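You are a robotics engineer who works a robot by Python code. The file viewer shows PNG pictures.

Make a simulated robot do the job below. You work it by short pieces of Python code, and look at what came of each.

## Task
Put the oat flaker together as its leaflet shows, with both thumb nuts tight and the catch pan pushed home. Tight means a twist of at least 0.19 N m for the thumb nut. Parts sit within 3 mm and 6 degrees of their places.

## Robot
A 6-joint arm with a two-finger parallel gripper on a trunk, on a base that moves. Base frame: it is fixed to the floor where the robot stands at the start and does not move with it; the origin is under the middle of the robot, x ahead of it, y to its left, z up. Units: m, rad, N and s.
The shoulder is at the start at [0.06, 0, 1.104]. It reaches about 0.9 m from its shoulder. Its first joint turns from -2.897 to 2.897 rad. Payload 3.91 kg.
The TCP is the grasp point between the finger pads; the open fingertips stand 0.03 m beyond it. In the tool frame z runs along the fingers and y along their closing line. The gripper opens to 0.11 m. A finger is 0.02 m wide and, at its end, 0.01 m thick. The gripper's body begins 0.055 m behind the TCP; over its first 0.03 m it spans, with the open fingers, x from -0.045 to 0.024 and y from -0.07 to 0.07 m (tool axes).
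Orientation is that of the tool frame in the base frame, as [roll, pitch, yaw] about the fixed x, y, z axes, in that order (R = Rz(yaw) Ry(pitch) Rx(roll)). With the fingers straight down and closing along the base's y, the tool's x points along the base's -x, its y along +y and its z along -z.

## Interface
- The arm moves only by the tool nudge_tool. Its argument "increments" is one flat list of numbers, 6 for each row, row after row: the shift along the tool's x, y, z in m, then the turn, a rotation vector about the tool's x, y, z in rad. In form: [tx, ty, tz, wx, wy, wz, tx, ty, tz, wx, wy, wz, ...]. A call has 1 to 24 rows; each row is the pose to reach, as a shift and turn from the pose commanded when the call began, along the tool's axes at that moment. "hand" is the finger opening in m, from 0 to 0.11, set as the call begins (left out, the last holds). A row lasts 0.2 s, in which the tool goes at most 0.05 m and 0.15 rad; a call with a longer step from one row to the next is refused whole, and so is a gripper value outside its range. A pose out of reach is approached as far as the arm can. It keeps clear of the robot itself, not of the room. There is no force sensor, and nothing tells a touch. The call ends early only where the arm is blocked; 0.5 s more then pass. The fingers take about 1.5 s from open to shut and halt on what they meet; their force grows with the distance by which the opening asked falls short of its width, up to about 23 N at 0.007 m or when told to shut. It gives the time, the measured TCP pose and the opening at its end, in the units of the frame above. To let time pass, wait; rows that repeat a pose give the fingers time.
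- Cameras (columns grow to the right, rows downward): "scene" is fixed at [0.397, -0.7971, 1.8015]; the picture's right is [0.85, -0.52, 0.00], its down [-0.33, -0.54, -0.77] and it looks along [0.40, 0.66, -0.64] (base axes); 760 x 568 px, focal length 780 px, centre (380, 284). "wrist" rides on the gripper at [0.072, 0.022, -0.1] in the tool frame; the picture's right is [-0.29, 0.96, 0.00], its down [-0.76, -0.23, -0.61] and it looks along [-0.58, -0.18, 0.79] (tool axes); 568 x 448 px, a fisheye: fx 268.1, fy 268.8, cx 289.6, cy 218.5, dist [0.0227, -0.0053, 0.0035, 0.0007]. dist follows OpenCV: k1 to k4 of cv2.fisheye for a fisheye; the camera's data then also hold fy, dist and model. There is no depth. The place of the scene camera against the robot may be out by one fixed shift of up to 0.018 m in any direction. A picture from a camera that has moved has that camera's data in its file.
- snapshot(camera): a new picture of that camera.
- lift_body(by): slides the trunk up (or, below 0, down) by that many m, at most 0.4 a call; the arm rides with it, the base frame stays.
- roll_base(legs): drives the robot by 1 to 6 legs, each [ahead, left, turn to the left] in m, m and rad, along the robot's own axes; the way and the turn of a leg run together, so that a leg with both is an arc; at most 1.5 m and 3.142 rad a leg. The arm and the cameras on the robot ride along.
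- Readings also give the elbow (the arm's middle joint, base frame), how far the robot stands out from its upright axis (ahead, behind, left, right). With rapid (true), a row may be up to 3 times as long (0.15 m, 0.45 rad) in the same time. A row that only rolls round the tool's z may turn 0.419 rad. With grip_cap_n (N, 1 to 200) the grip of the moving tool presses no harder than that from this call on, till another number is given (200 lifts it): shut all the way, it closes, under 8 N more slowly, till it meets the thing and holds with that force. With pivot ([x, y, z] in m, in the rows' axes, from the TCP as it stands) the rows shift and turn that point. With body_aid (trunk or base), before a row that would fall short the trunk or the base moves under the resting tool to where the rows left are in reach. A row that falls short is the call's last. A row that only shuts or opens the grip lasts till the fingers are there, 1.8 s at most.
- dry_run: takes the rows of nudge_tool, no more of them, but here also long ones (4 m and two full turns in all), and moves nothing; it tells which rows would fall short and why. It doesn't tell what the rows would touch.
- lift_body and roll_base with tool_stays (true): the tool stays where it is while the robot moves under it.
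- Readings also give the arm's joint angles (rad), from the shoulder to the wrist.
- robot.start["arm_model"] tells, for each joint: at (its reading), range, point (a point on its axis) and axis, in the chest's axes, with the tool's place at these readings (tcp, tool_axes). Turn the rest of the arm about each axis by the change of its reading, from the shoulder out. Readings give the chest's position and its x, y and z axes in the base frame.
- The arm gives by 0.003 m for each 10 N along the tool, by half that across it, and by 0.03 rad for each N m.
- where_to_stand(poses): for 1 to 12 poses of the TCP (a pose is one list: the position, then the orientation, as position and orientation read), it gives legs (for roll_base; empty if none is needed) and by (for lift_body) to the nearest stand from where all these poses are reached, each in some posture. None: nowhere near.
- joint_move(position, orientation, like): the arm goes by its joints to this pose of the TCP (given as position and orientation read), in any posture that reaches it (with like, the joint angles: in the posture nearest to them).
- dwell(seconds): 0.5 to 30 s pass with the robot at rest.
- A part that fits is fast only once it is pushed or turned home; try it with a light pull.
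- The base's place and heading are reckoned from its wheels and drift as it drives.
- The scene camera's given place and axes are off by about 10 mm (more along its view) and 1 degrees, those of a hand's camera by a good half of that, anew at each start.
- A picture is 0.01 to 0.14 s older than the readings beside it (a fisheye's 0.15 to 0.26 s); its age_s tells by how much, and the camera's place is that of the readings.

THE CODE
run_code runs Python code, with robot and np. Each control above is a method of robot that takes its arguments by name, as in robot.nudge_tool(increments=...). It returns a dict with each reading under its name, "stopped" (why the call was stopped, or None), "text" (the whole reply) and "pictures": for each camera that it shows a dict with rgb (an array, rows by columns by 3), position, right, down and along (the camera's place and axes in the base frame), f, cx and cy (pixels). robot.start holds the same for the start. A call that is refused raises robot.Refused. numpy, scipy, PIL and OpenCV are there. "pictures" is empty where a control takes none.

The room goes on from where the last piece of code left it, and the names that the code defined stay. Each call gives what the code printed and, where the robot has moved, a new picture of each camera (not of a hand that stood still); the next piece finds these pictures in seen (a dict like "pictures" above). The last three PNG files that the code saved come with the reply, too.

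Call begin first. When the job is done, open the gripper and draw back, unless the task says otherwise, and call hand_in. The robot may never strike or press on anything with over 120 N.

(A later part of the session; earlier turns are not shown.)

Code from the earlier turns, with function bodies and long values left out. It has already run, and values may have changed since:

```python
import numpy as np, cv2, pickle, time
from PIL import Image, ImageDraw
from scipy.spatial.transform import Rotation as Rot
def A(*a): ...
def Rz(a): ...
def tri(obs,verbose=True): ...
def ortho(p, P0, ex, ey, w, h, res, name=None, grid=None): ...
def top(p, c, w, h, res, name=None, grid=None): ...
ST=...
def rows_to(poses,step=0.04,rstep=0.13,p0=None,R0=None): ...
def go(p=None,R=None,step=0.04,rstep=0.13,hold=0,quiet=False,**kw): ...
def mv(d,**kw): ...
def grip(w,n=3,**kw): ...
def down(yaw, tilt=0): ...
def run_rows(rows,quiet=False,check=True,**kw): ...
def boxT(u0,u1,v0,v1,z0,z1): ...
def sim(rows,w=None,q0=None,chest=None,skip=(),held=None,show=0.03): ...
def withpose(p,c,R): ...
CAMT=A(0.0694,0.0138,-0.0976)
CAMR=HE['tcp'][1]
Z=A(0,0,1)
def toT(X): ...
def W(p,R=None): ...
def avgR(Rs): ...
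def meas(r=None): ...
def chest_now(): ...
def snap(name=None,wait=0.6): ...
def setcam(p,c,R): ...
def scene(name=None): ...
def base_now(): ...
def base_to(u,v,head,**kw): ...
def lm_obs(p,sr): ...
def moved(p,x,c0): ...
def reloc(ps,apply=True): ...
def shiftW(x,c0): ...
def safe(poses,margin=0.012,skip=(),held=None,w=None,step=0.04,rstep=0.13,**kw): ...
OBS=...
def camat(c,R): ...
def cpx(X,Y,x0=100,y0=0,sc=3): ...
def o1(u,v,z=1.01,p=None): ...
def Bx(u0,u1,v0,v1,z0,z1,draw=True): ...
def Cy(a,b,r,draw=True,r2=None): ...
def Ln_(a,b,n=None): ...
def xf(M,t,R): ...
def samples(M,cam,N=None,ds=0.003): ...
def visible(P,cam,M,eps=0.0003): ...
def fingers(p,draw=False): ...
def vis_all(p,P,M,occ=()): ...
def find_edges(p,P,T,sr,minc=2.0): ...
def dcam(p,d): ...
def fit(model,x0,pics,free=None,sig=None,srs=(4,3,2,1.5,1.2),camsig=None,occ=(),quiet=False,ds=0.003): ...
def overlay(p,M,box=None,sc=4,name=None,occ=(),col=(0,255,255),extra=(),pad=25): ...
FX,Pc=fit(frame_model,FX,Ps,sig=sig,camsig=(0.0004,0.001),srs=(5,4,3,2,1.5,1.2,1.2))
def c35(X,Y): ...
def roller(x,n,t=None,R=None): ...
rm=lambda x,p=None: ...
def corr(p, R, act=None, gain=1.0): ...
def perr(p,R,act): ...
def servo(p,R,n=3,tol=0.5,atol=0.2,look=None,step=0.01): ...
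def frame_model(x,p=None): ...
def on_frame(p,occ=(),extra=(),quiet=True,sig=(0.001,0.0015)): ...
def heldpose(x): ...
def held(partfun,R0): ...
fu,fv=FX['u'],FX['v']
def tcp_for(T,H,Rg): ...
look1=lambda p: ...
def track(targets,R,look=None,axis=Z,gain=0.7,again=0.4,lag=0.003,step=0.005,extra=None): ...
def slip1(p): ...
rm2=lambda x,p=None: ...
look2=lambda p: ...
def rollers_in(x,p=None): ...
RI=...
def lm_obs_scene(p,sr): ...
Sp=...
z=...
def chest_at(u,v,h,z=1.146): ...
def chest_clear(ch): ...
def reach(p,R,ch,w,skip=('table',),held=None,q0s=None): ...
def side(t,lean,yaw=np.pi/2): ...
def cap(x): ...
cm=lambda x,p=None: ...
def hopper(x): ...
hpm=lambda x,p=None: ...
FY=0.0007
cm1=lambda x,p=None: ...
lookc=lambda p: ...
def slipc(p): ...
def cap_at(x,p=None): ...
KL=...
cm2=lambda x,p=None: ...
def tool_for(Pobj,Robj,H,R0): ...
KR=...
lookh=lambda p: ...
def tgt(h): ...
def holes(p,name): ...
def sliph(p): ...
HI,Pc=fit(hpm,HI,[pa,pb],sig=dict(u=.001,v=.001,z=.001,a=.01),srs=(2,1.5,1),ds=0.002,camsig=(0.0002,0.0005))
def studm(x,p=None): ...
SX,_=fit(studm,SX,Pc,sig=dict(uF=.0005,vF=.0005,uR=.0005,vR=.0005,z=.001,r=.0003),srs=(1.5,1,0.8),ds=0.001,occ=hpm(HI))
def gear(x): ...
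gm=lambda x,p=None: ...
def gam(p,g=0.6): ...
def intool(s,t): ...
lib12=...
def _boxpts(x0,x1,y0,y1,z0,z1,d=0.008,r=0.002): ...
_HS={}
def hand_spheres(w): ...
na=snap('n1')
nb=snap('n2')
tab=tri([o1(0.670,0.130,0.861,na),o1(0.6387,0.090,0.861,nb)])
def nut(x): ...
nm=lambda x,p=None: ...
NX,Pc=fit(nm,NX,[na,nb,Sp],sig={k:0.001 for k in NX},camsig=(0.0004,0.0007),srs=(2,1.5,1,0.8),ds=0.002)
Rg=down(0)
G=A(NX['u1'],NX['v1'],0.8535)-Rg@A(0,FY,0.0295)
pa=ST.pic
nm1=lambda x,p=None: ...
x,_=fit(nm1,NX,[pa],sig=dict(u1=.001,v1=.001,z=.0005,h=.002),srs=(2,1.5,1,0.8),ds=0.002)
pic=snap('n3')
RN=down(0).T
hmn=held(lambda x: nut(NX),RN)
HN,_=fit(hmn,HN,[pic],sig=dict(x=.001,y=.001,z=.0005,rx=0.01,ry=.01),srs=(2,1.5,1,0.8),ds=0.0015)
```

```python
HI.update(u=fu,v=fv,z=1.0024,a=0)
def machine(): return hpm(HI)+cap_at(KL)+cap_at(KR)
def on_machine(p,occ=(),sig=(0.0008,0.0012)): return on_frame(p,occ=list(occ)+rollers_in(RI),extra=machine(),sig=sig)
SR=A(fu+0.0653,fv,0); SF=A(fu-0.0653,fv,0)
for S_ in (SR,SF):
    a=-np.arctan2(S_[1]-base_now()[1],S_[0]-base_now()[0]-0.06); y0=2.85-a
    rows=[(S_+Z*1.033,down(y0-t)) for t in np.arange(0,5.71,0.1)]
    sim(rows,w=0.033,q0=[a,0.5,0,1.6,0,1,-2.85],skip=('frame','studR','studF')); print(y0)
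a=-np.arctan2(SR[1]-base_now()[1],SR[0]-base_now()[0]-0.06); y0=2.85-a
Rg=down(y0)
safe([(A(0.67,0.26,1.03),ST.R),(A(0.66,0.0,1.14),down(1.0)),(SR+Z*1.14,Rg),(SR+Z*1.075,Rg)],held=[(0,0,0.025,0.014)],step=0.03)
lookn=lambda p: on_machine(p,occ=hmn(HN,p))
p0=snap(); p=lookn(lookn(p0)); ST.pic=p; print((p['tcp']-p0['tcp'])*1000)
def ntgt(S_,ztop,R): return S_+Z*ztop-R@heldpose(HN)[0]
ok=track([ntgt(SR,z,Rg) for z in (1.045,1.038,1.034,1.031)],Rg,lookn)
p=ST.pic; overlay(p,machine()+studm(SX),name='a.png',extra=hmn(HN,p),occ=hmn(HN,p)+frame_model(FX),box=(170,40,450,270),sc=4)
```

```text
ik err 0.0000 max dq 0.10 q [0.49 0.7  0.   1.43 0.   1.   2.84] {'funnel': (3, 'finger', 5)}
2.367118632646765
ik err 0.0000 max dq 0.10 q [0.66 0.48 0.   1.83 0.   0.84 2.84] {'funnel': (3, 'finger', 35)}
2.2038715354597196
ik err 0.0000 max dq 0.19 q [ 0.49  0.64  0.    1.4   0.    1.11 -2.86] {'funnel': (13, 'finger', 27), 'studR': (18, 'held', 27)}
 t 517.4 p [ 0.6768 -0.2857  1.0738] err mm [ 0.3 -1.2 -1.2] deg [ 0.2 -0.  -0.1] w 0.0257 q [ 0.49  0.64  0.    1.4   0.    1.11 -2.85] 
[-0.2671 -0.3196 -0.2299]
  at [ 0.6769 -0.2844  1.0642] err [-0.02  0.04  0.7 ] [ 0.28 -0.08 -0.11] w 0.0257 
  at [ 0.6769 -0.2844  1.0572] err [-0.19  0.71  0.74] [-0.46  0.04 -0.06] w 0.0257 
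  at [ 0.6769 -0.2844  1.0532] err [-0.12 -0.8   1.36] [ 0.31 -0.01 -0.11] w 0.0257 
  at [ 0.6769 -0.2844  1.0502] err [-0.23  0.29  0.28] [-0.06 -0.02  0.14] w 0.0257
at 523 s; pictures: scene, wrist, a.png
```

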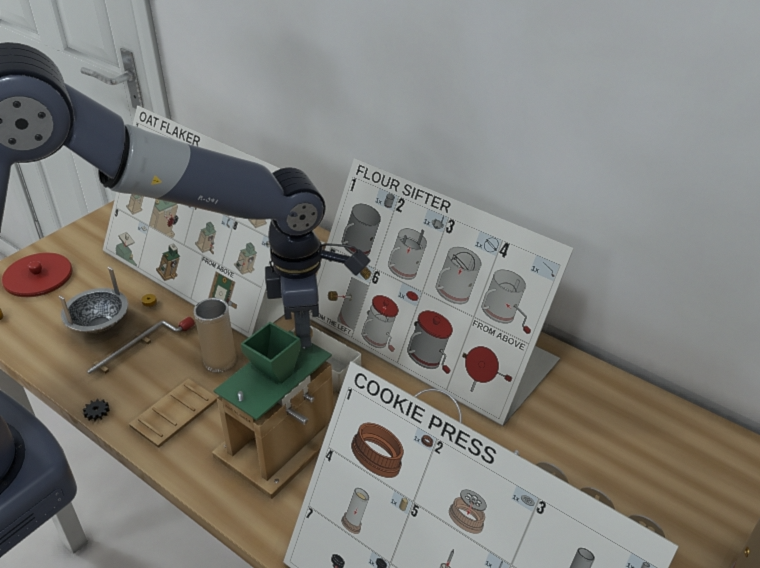

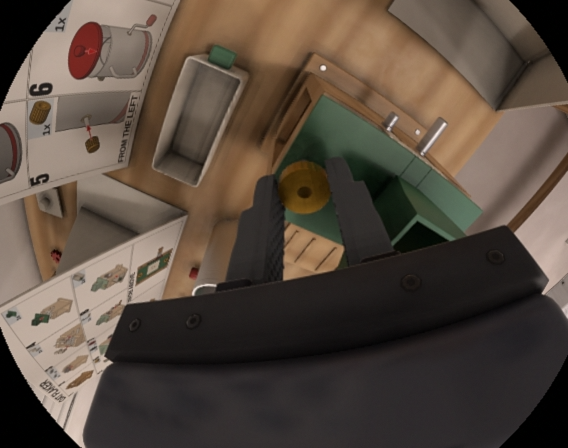

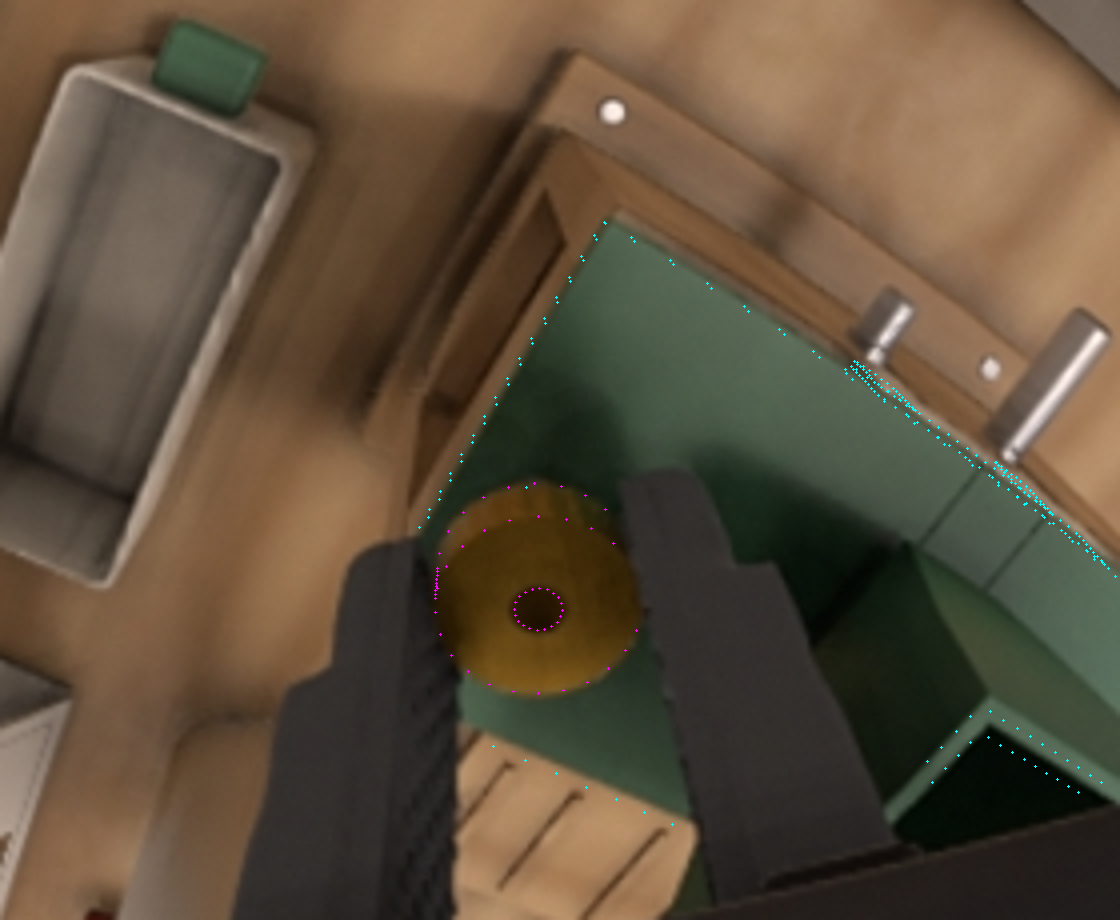

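```python
def slipn(p):
    x,_=fit(hmn,HN,[p],sig=dict(x=.001,z=.001),srs=(1.5,1),quiet=True,ds=0.002); return 'held x %.1f z %.1f cmd z %.4f'%(x['x']*1e3,x['z']*1e3,ST.p[2])
ok=track([ntgt(SR,z,Rg) for z in (1.0295,1.028,1.0265,1.025,1.0235,1.022)],Rg,lookn,lag=0.002,extra=slipn,gain=0.5)
```

```text
at [ 0.6769 -0.2844  1.0487] err [0.06 0.43 0.54] [ 0.09 -0.13  0.27] w 0.0257 held x 0.1 z 18.7 cmd z 1.0496
  at [ 0.6769 -0.2844  1.0472] err [-0.36  0.15  0.72] [ 0.02 -0.16  0.22] w 0.0257 held x -0.1 z 19.0 cmd z 1.0481
  at [ 0.6769 -0.2844  1.0457] err [ 0.17 -0.62  1.65] [-0.05 -0.11  0.22] w 0.0257 held x -0.1 z 18.9 cmd z 1.0466
  at [ 0.6769 -0.2844  1.0442] err [ 0.04 -0.42  0.26] [-0.16 -0.01 -0.28] w 0.0257 held x 0.1 z 18.7 cmd z 1.0451
  at [ 0.6769 -0.2844  1.0427] err [-0.48 -0.5   0.31] [-0.23 -0.11 -0.37] w 0.0257 held x 0.1 z 18.6 cmd z 1.0436
  at [ 0.6769 -0.2844  1.0412] err [-0.22  0.69  1.31] [-0.22  0.29  0.27] w 0.0257 held x 0.1 z 18.6 cmd z 1.0421
at 530 s; pictures: scene, wrist
```

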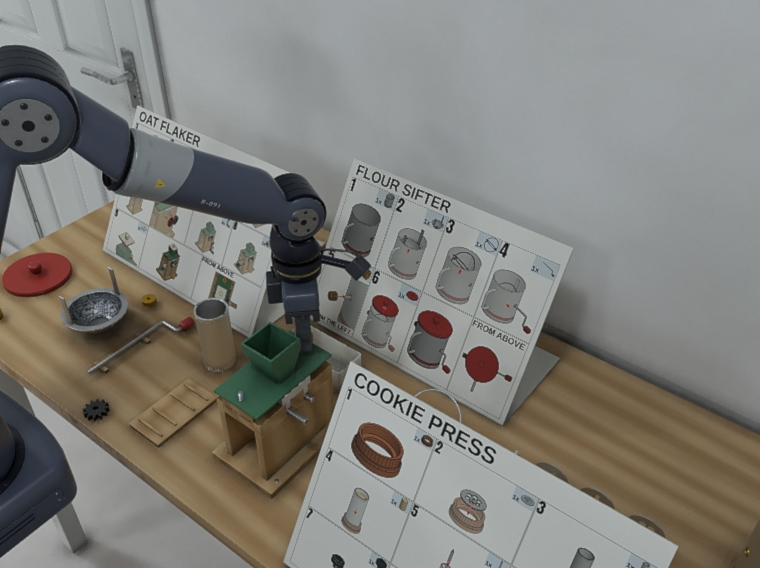

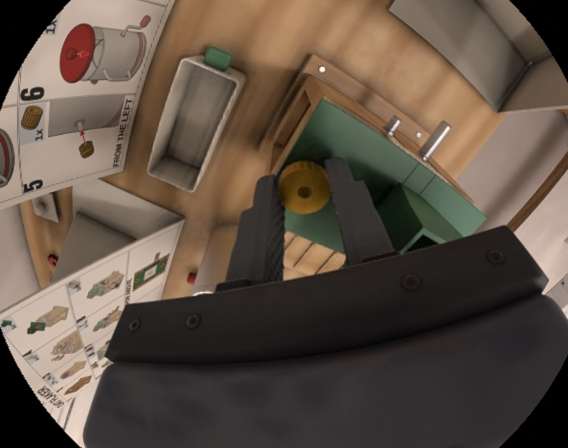

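```python
for i in range(2):
    go(ST.p-Z*0.001,quiet=True); p=lookn(snap()); ST.pic=p; print(p['tcp'],meas()[0],slipn(p))
```

```text
[ 0.6767 -0.2839  1.0408] [ 0.6776 -0.2844  1.0412] held x 0.1 z 18.6 cmd z 1.0411
[ 0.6766 -0.2839  1.0402] [ 0.6769 -0.2842  1.04  ] held x 0.3 z 18.4 cmd z 1.0401
at 532 s; pictures: scene, wrist
```

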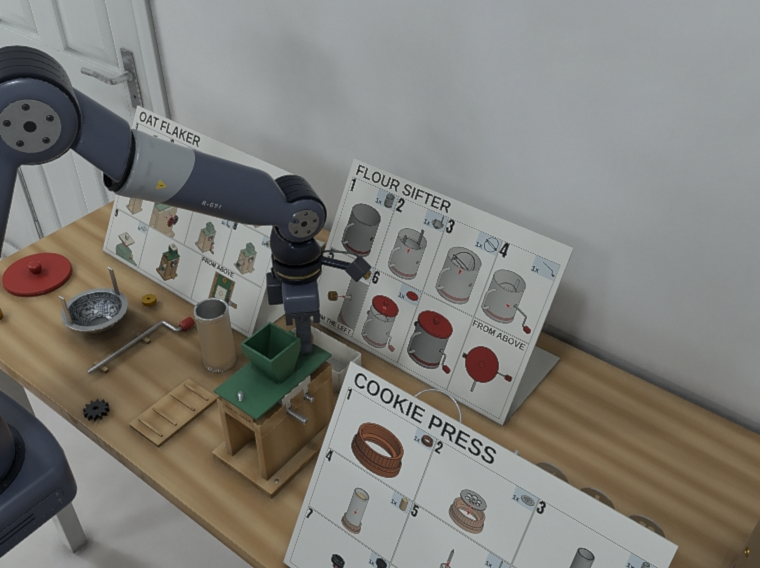

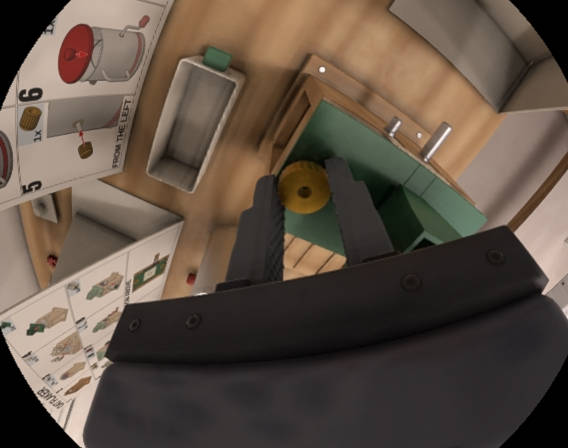

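```python
zs=[]
for i in range(7):
    go(ST.p-Z*0.001,quiet=True); p=lookn(snap()); ST.pic=p; print(p['tcp'],meas()[0],slipn(p))
    if p['tcp'][2]-ST.p[2]>0.0015: break
```

```text
[ 0.6764 -0.2854  1.0385] [ 0.6768 -0.2852  1.0388] held x 0.3 z 18.7 cmd z 1.0391
[ 0.6765 -0.2852  1.0388] [ 0.6771 -0.2851  1.0392] held x 0.3 z 18.8 cmd z 1.0381
[ 0.6765 -0.2851  1.0389] [ 0.6772 -0.2851  1.0392] held x 0.3 z 18.9 cmd z 1.0371
at 535 s; pictures: scene, wrist
```

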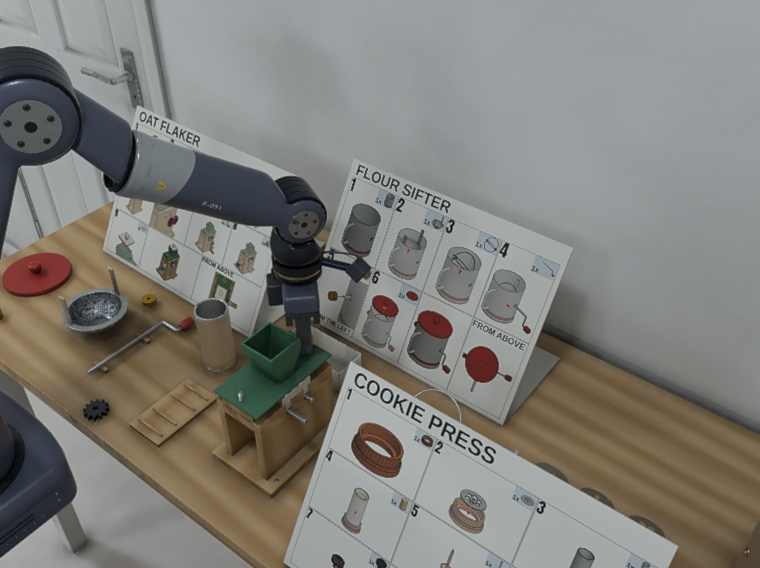

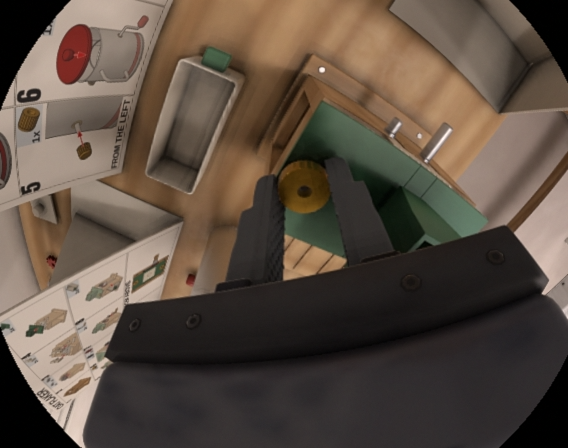

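```python
def nutview(p,ztool=None):
    pt=withpose(gam(p,0.7),CAMT,CAMR); t=heldpose(HN)[0]
    return ortho(pt,(t[0],t[1],ztool or t[2]),[0,1,0],[1,0,0],0.032,0.032,0.00016)
def spin(ang,dz=0.0,rs=0.15):
    n=int(np.ceil(abs(ang)/rs)); rows=[(ST.p-Z*dz*(i+1)/n,ST.R@Rz(ang*(i+1)/n)) for i in range(n)]
    return run_rows(rows,quiet=True)
def status(tag=''):
    p=lookn(snap()); ST.pic=p; pm,Rm=meas(); ye=Rot.from_matrix(ST.R.T@Rm).as_rotvec()
    print(tag,'cam',p['tcp'],'read',pm,'cmd',ST.p,'rot err mrad',np.round(ye*1000,1),'q6',ST.last['joint angles'][6],'w',p['w']); return p
views=[nutview(ST.pic)]
for i in range(3):
    spin(0.95,dz=0.0003); p=status(); views.append(nutview(p))
Image.fromarray(np.hstack(views)).resize((len(views)*320,320),Image.BICUBIC).save('a.png')
```

```text
cam [ 0.6774 -0.2838  1.0382] read [ 0.6774 -0.284   1.0389] cmd [ 0.6774 -0.2831  1.0368] rot err mrad [ 2.7  6.7 -0.6] q6 -1.892 w 0.0257
 cam [ 0.6782 -0.285   1.0381] read [ 0.6787 -0.2851  1.0388] cmd [ 0.6774 -0.2831  1.0365] rot err mrad [ 5.4  1.4 -4.3] q6 -0.948 w 0.0254
 cam [ 0.6776 -0.2862  1.0379] read [ 0.6789 -0.2856  1.0385] cmd [ 0.6774 -0.2831  1.0362] rot err mrad [ 2.2 -4.9 -0.7] q6 0.003 w 0.0254
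at 542 s; pictures: scene, wrist, a.png
```

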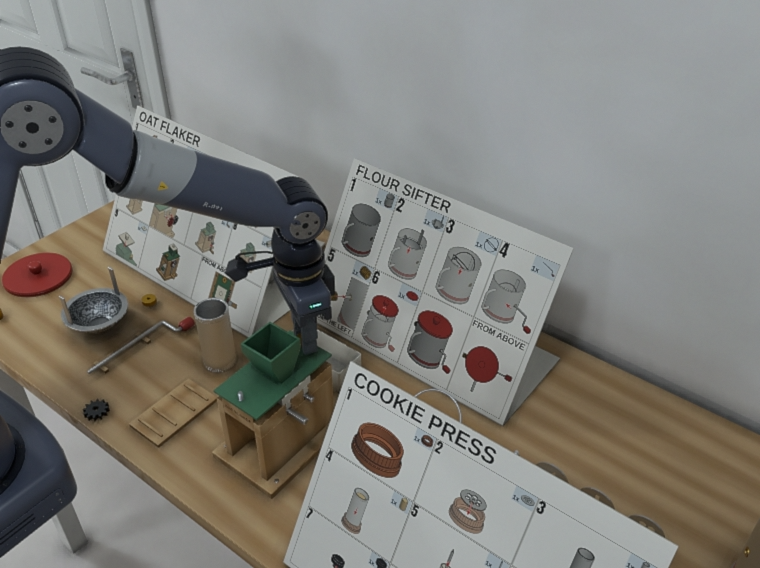

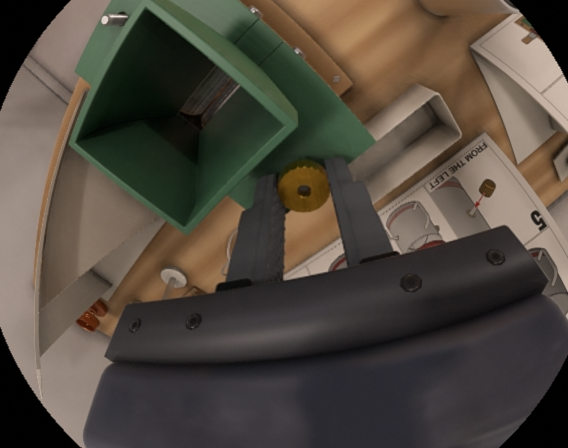

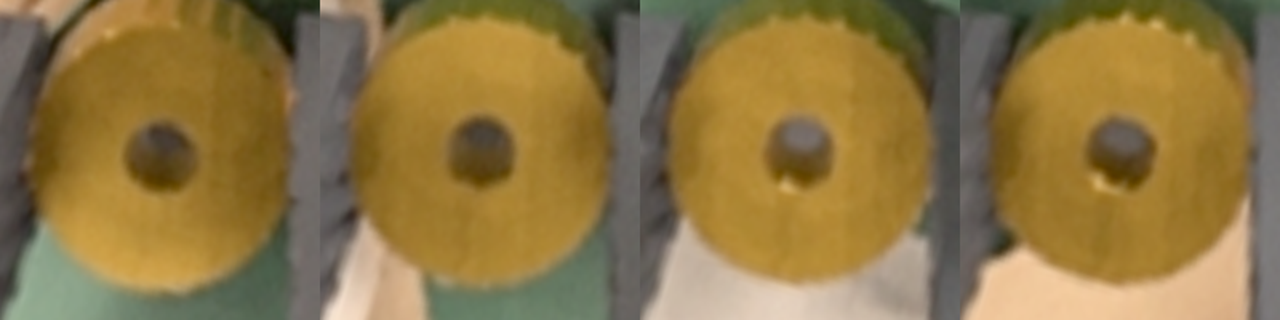

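```python
def nut_in_hand(p):
    x,_=fit(hmn,HN,[p],sig=dict(x=.002,y=.001,z=.001),srs=(3,1.5,1),quiet=True,ds=0.0015); return x
def spin_about(ang,dz=0.0,rs=0.15,t=None):
    t=heldpose(HN)[0]*A(1,1,0) if t is None else t
    c=ST.p+ST.R@t; n=int(np.ceil(abs(ang)/rs)); rows=[]
    for i in range(1,n+1):
        R=ST.R@Rz(ang*i/n); rows.append((c-R@t-Z*dz*i/n,R))
    return run_rows(rows,quiet=True)
def nstat(tag=''):
    global HN
    p=lookn(snap()); ST.pic=p; pm,Rm=meas(); ye=Rot.from_matrix(ST.R.T@Rm).as_rotvec(); HN=nut_in_hand(p); t=heldpose(HN)[0]
    print(tag,'nut',p['tcp']+p['R']@t,'in hand',np.round(t*1000,1),'cmd-act mm',np.round((ST.p-(p['tcp']+pm)/2)*1000,1),'yaw err mrad %.1f'%(ye[2]*1000),'q6',ST.last['joint angles'][6],'w',p['w']); return p
p=nstat()
go(ST.p+A(0.001,-0.0015,0),quiet=True)
views=[nutview(p)]
for i in range(3):
    spin_about(0.95,dz=0.0003); p=nstat(); views.append(nutview(p))
Image.fromarray(np.hstack(views)).resize((len(views)*320,320),Image.BICUBIC).save('a.png')
```

```text
nut [ 0.6767 -0.2854  1.0195] in hand [ 1.2  0.4 18.4] cmd-act mm [-0.9  2.8 -2. ] yaw err mrad -0.7 q6 0.003 w 0.0254
 nut [ 0.6766 -0.2852  1.0196] in hand [ 1.4  0.5 18. ] cmd-act mm [ 0.2  1.7 -1.8] yaw err mrad -2.5 q6 0.953 w 0.0254
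 nut [ 0.6764 -0.2848  1.0202] in hand [ 1.4  0.3 17.4] cmd-act mm [ 0.6  1.7 -2.1] yaw err mrad -5.2 q6 1.897 w 0.0254
 nut [ 0.6772 -0.2848  1.0215] in hand [ 1.6  0.4 16.6] cmd-act mm [ 0.2  1.6 -3. ] yaw err mrad 1.5 q6 2.857 w 0.0254
at 550 s; pictures: scene, wrist, a.png
```

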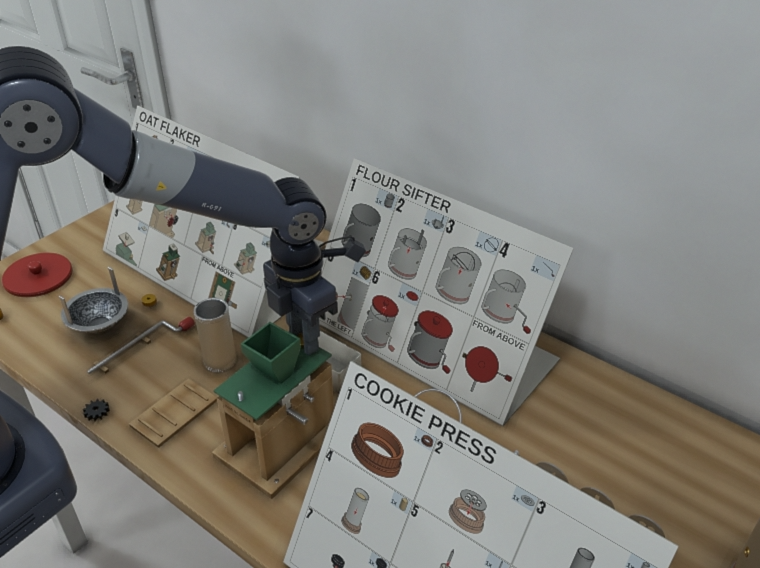

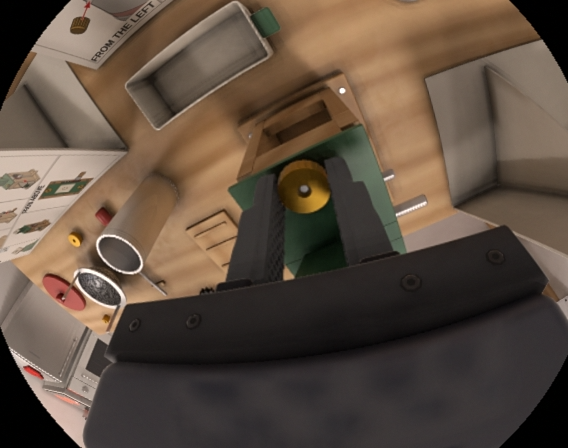

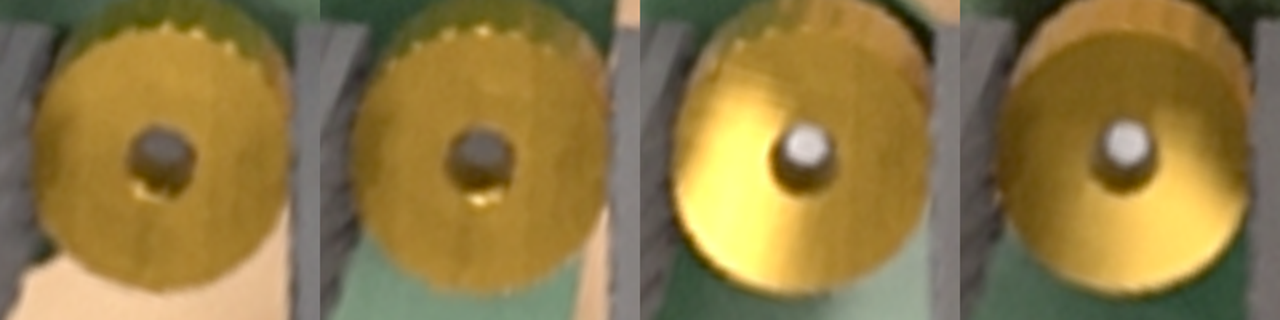

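```python
def nut_height(p,S_,z0):
    m=lambda x,pp=None: xf(nut(NX),A(S_[0]+x['du'],S_[1]+x['dv'],x['z']),np.eye(3))
    x,_=fit(m,dict(du=0,dv=0,z=z0),[p],sig=dict(du=0.0001,dv=0.0001,z=0.003),srs=(3,2,1.2,1),quiet=True,ds=0.0015); return x['z'],m(x)
def lookS(p): return on_machine(p,occ=xf(nut(NX),ST.S+Z*ST.zn,np.eye(3)))
ST.S=SR; ST.zn=1.0195
def rewind(ang=-5.7):
    mv([0,0,0.002],quiet=True); grip(0.0325,n=3,quiet=True)
    p=lookS(snap()); z1,_=nut_height(p,ST.S,ST.zn)
    T=ST.S+Z*(ST.zn+0.0195)-p['R']@A(0,0.0005,0)
    go(ST.p+(T-p['tcp']),quiet=True)
    spin(ang/2,rs=0.3); p=lookS(snap()); z2,_=nut_height(p,ST.S,ST.zn)
    spin(ang/2,rs=0.3); p=lookS(snap()); z3,M=nut_height(p,ST.S,ST.zn); ST.pic=p
    ST.zn=np.mean([z1,z2,z3]); print('nut top',np.round([z1,z2,z3],4),'mean %.4f'%ST.zn,'tcp',p['tcp'],'q6',ST.last['joint angles'][6]); return p,M
p,M=rewind()
overlay(p,M,name='a.png',pad=20)
```

```text
nut top [1.02   1.0214 1.0188] mean 1.0201 tcp [ 0.6759 -0.2839  1.0382] q6 -2.85
at 559 s; pictures: scene, wrist, a.png
```

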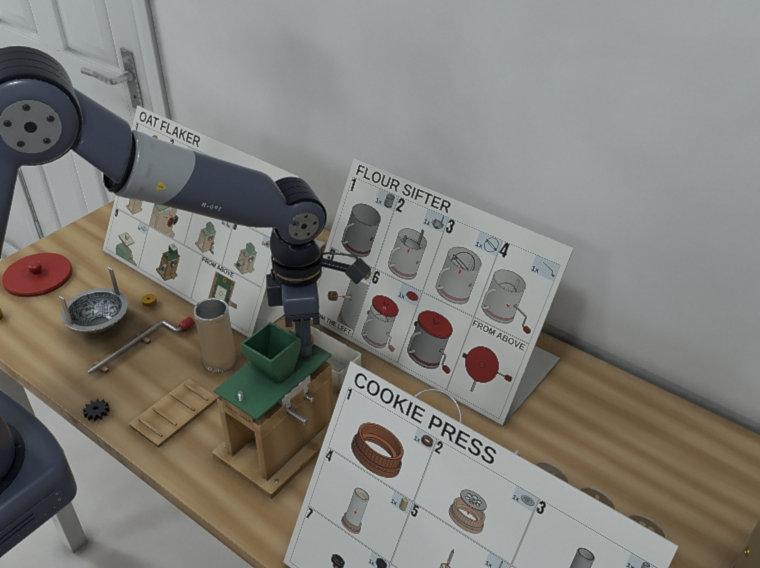

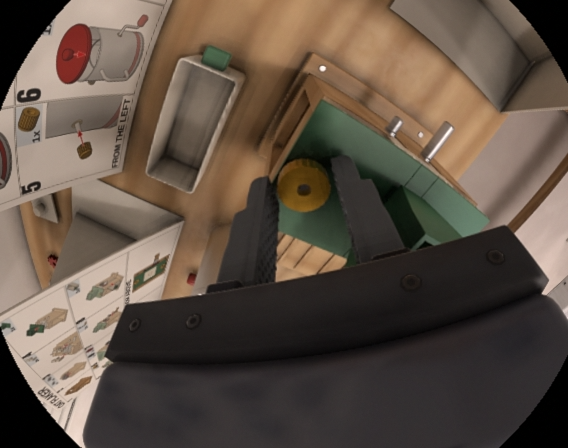

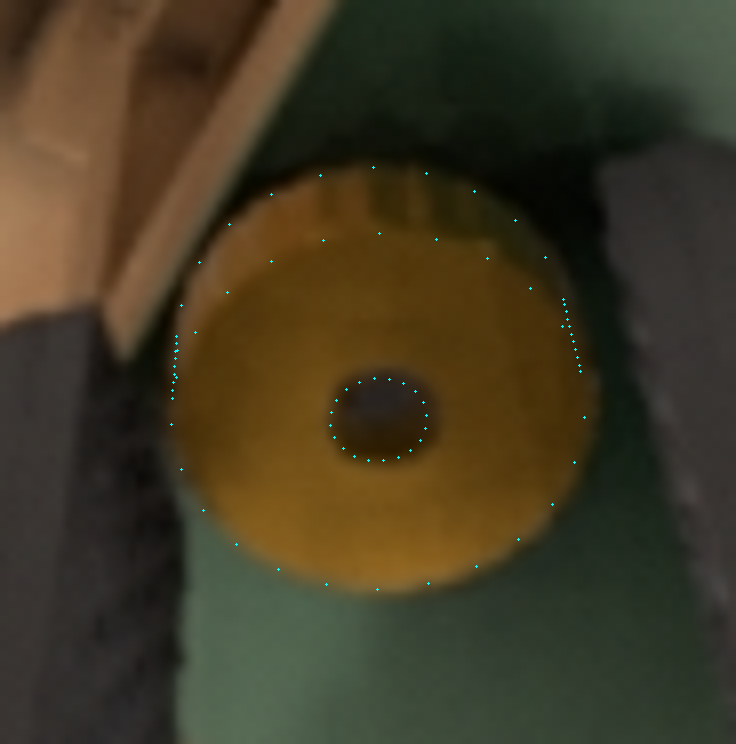

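```python
Rwound=ST.R.copy(); Pw=ST.p.copy()
mv([0,0,0.05],step=0.015,quiet=True)
def sideview(S_,name):
    R=down(-np.pi/2,0.75); c=S_+A(0.0,0.125,1.062)
    safe([(S_+Z*1.12,ST.R),(S_+A(0,0.03,1.13),down(0.5)),(S_+A(0,0.06,1.13),down(-np.pi/2,0.3)),camat(c,R)],hand=0.11)
    p=lookS(snap(name)); return p
p=sideview(SR,'ns1')
z,M=nut_height(p,SR,1.02); print(z)
ortho(gam(p,0.8),SR+Z*1.012,[-1,0,0],Z,0.06,0.05,0.00006,'a.png',0.005)
```

```text
ik err 0.0000 max dq 0.19 q [ 0.19  0.67  0.    1.69 -1.01  0.91  2.09] {'funnel': (-25, 'finger', 36), 'frame': (7, 'finger', 36)}
Traceback (most recent call last):
  File "code96", line 8, in <module>
    p=sideview(SR,'ns1')
  File "code96", line 6, in sideview
    safe([(S_+Z*1.12,ST.R),(S_+A(0,0.03,1.13),down(0.5)),(S_+A(0,0.06,1.13),down(-np.pi/2,0.3)),camat(c,R)],hand=0.11)
    ~~~~^^^^^^^^^^^^^^^^^^^^^^^^^^^^^^^^^^^^^^^^^^^^^^^^^^^^^^^^^^^^^^^^^^^^^^^^^^^^^^^^^^^^^^^^^^^^^^^^^^^^^^^^^^^^^^
Exception: unsafe path
at 560 s; pictures: scene, wrist
```

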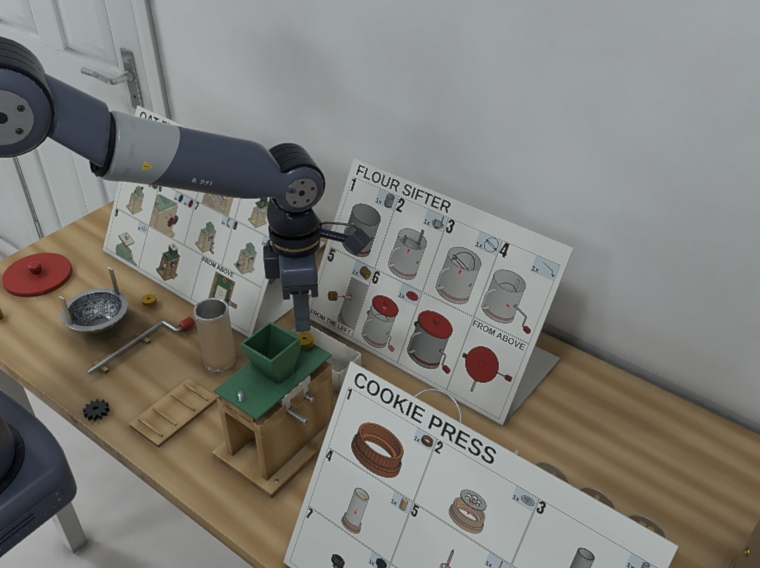

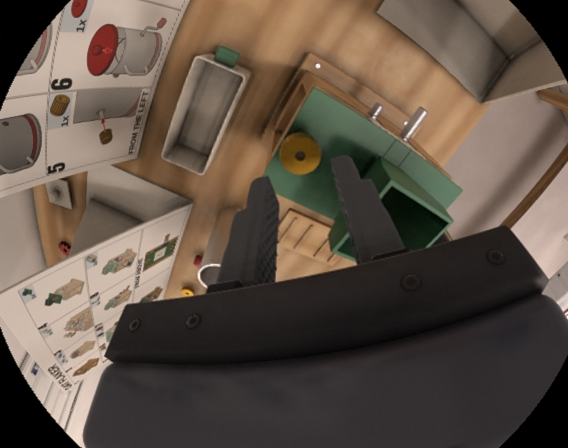

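```python
def sideview(S_,name):
    R=down(-np.pi/2,0.95); c=A(0.64,fv+0.19,1.065)
    safe([(S_+Z*1.12,ST.R),(S_+A(0,0.03,1.14),down(0.5)),(A(0.64,-0.2,1.14),down(-np.pi/2,0.3)),camat(c,R)],hand=0.11)
    p=lookS(snap(name)); return p
p=sideview(SR,'ns1')
z,M=nut_height(p,SR,1.02); print(z)
ortho(gam(p,0.8),SR+Z*1.012,[-1,0,0],Z,0.06,0.05,0.00006,'a.png',0.005)
overlay(p,M+studm(SX)[:1],name='b.png',pad=20)
```

```text
ik err 0.0000 max dq 0.18 q [-0.03  0.61  0.    1.85 -1.12  1.12  2.36] {'funnel': (16, 'finger', 37)}
 t 568.7 p [ 0.6263 -0.2135  1.0646] err mm [ 0.1  0.8 -0.1] deg [-0.1  0.1  0. ] w 0.1097 q [-0.04  0.61  0.    1.84 -1.12  1.13  2.36] 
1.0197357204826742
at 569 s; pictures: scene, wrist, a.png, b.png
```

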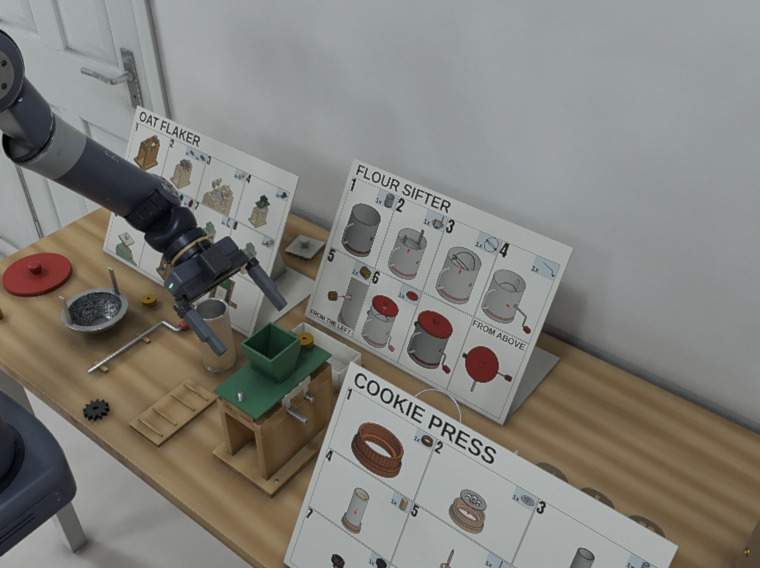

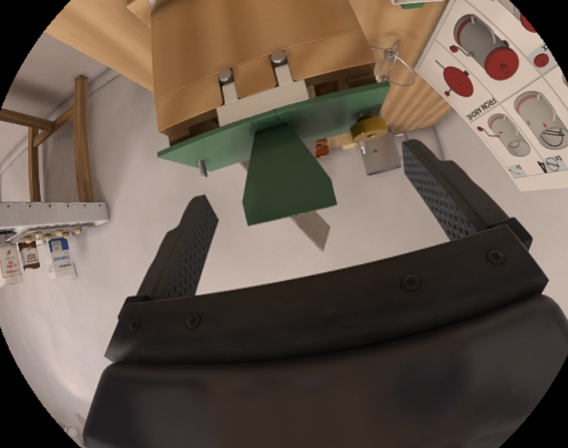

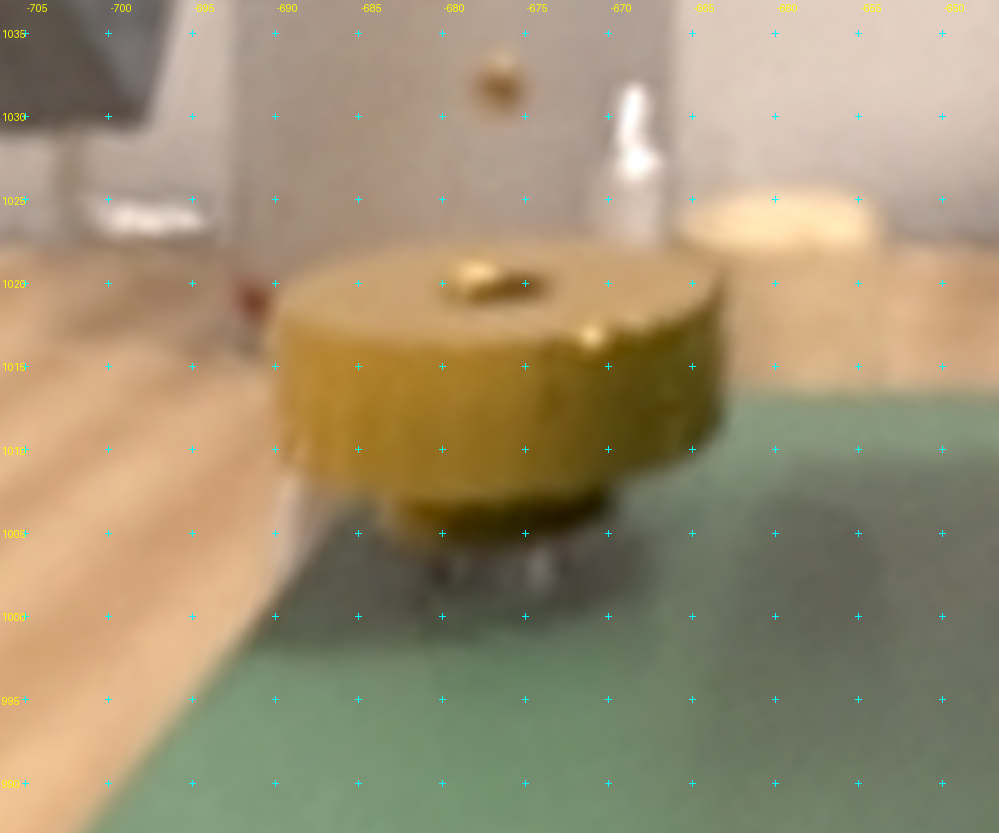

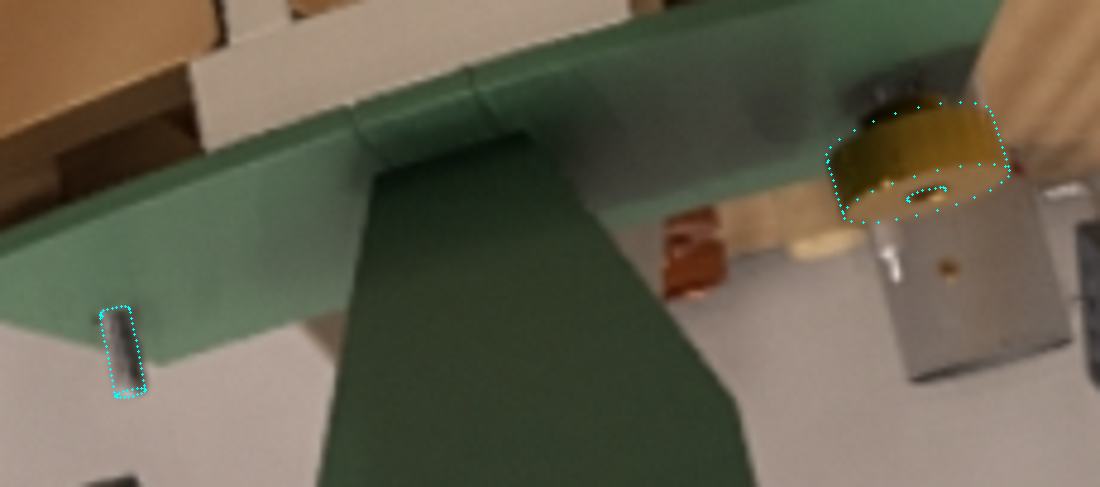

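```python
def approach(S_,zn):
    a=-np.arctan2(S_[1]-base_now()[1],S_[0]-base_now()[0]-0.06); R=down(2.85-a); ST.S=S_; ST.zn=zn
    safe([(A(0.64,-0.2,1.14),down(-np.pi/2,0.3)),(S_+A(0,0.03,1.14),down(0.5)),(S_+Z*1.12,R),(S_+Z*1.075,R)],hand=0.0325,margin=0.005)
    ST.pic=lookS(snap())
    T=S_+Z*(zn+0.018)-R@A(0,0.0005,0)
    return track([T+Z*h for h in (0.02,0.008,0.003,0.0)],R,lookS)
def stroke(n=6,ang=0.95,press=0.0007,dz=0.0002):
    global HN
    grip(0.0,n=4,quiet=True); p=lookS(snap())
    HN=dict(x=0,y=0.0005,z=p['tcp'][2]-ST.zn,rx=0,ry=0,rz=0); x,_=fit(hmn,HN,[p],sig=dict(x=.002,y=.001),srs=(3,1.5,1),quiet=True,ds=0.0015); HN=x
    go(ST.p-Z*press,quiet=True); views=[nutview(p)]
    for i in range(n):
        spin_about(ang,dz=dz,t=A(HN['x'],0,0)); p=lookS(snap()); pm,Rm=meas(); ye=Rot.from_matrix(ST.R.T@Rm).as_rotvec(); views.append(nutview(p))
        print('  tcp',(p['tcp']+pm)/2,'cmd-act',np.round((ST.p-(p['tcp']+pm)/2)*1000,1),'yaw err %.1f'%(ye[2]*1000),'q6',ST.last['joint angles'][6],'w',p['w'])
    ST.views=views; return views
def release():
    mv([0,0,0.0015],quiet=True); grip(0.0325,n=3,quiet=True); mv([0,0,0.05],step=0.015,quiet=True)
def sideview(S_,name):
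    R=down(-np.pi/2,0.95); c=A(0.64 if S_[0]>fu else 0.60,fv+0.19,1.065); q6=ST.last['joint angles'][6]
    wp=[(S_+Z*1.12,ST.R)]+([(S_+A(0,0.03,1.14),down(0.5))] if q6<0 else [])+[(A(0.64,-0.2,1.14),down(-np.pi/2,0.3)),camat(c,R)]
    safe(wp,hand=0.11,quiet=True); p=lookS(snap(name)); z,M=nut_height(p,S_,ST.zn); print('nut top %.4f'%z); ST.zn=z
    return ortho(gam(p,0.8),S_+Z*1.012,[-1,0,0],Z,0.04,0.035,0.00007,None,0.005)
im0=ortho(gam(p,0.8),SR+Z*1.012,[-1,0,0],Z,0.04,0.035,0.00007,None,0.005)
approach(SR,1.0197); v=stroke(); release(); im1=sideview(SR,'ns2')
Image.fromarray(np.hstack([im0,im1])).save('a.png'); Image.fromarray(np.hstack(v)).save('b.png')
```

```text
ik err 0.0000 max dq 0.18 q [ 0.49  0.64  0.    1.4   0.    1.11 -2.85] {'funnel': (10, 'finger', 38)}
 t 577.9 p [ 0.6776 -0.2832  1.0754] err mm [1.  1.3 0.4] deg [ 0.   0.1 -0. ] w 0.0326 q [ 0.48  0.64  0.    1.4   0.    1.11 -2.85] 
  at [ 0.6769 -0.2841  1.0577] err [-0.7  -1.16 -0.06] [ 0.14 -0.01 -0.05] w 0.0326 
  at [ 0.6769 -0.2841  1.0457] err [-0.35  0.41  0.24] [ 0.08 -0.02  0.  ] w 0.0326 
  at [ 0.6769 -0.2841  1.0407] err [ 0.56 -0.43  0.09] [ 0.13  0.03 -0.05] w 0.0326 
  at [ 0.6769 -0.2841  1.0377] err [-0.18 -0.59 -0.1 ] [ 0.1  -0.04  0.07] w 0.0326 
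  tcp [ 0.6776 -0.2841  1.0368] cmd-act [-0.2 -0.3 -0.2] yaw err 2.2 q6 -1.897 w 0.0256
  tcp [ 0.6782 -0.2849  1.0367] cmd-act [-0.3  0.2 -0.3] yaw err -2.3 q6 -0.951 w 0.0256
  tcp [ 0.6783 -0.2857  1.0367] cmd-act [-0.4  0.4 -0.5] yaw err 3.8 q6 0.005 w 0.0256
  tcp [ 0.6772 -0.2863  1.0363] cmd-act [ 0.2  0.7 -0.3] yaw err 3.6 q6 0.951 w 0.0256
  tcp [ 0.6772 -0.2859  1.0366] cmd-act [-0.3  0.5 -0.8] yaw err 4.2 q6 1.908 w 0.0252
  tcp [ 0.6766 -0.2854  1.0366] cmd-act [ 0.1  0.5 -1.1] yaw err 1.8 q6 2.852 w 0.0252
ik err 0.0000 max dq 0.18 q [-0.03  0.61  0.    1.85 -1.12  1.13  2.36] {'funnel': (16, 'finger', 19)}
nut top 1.0191
at 609 s; pictures: scene, wrist, a.png, b.png
```

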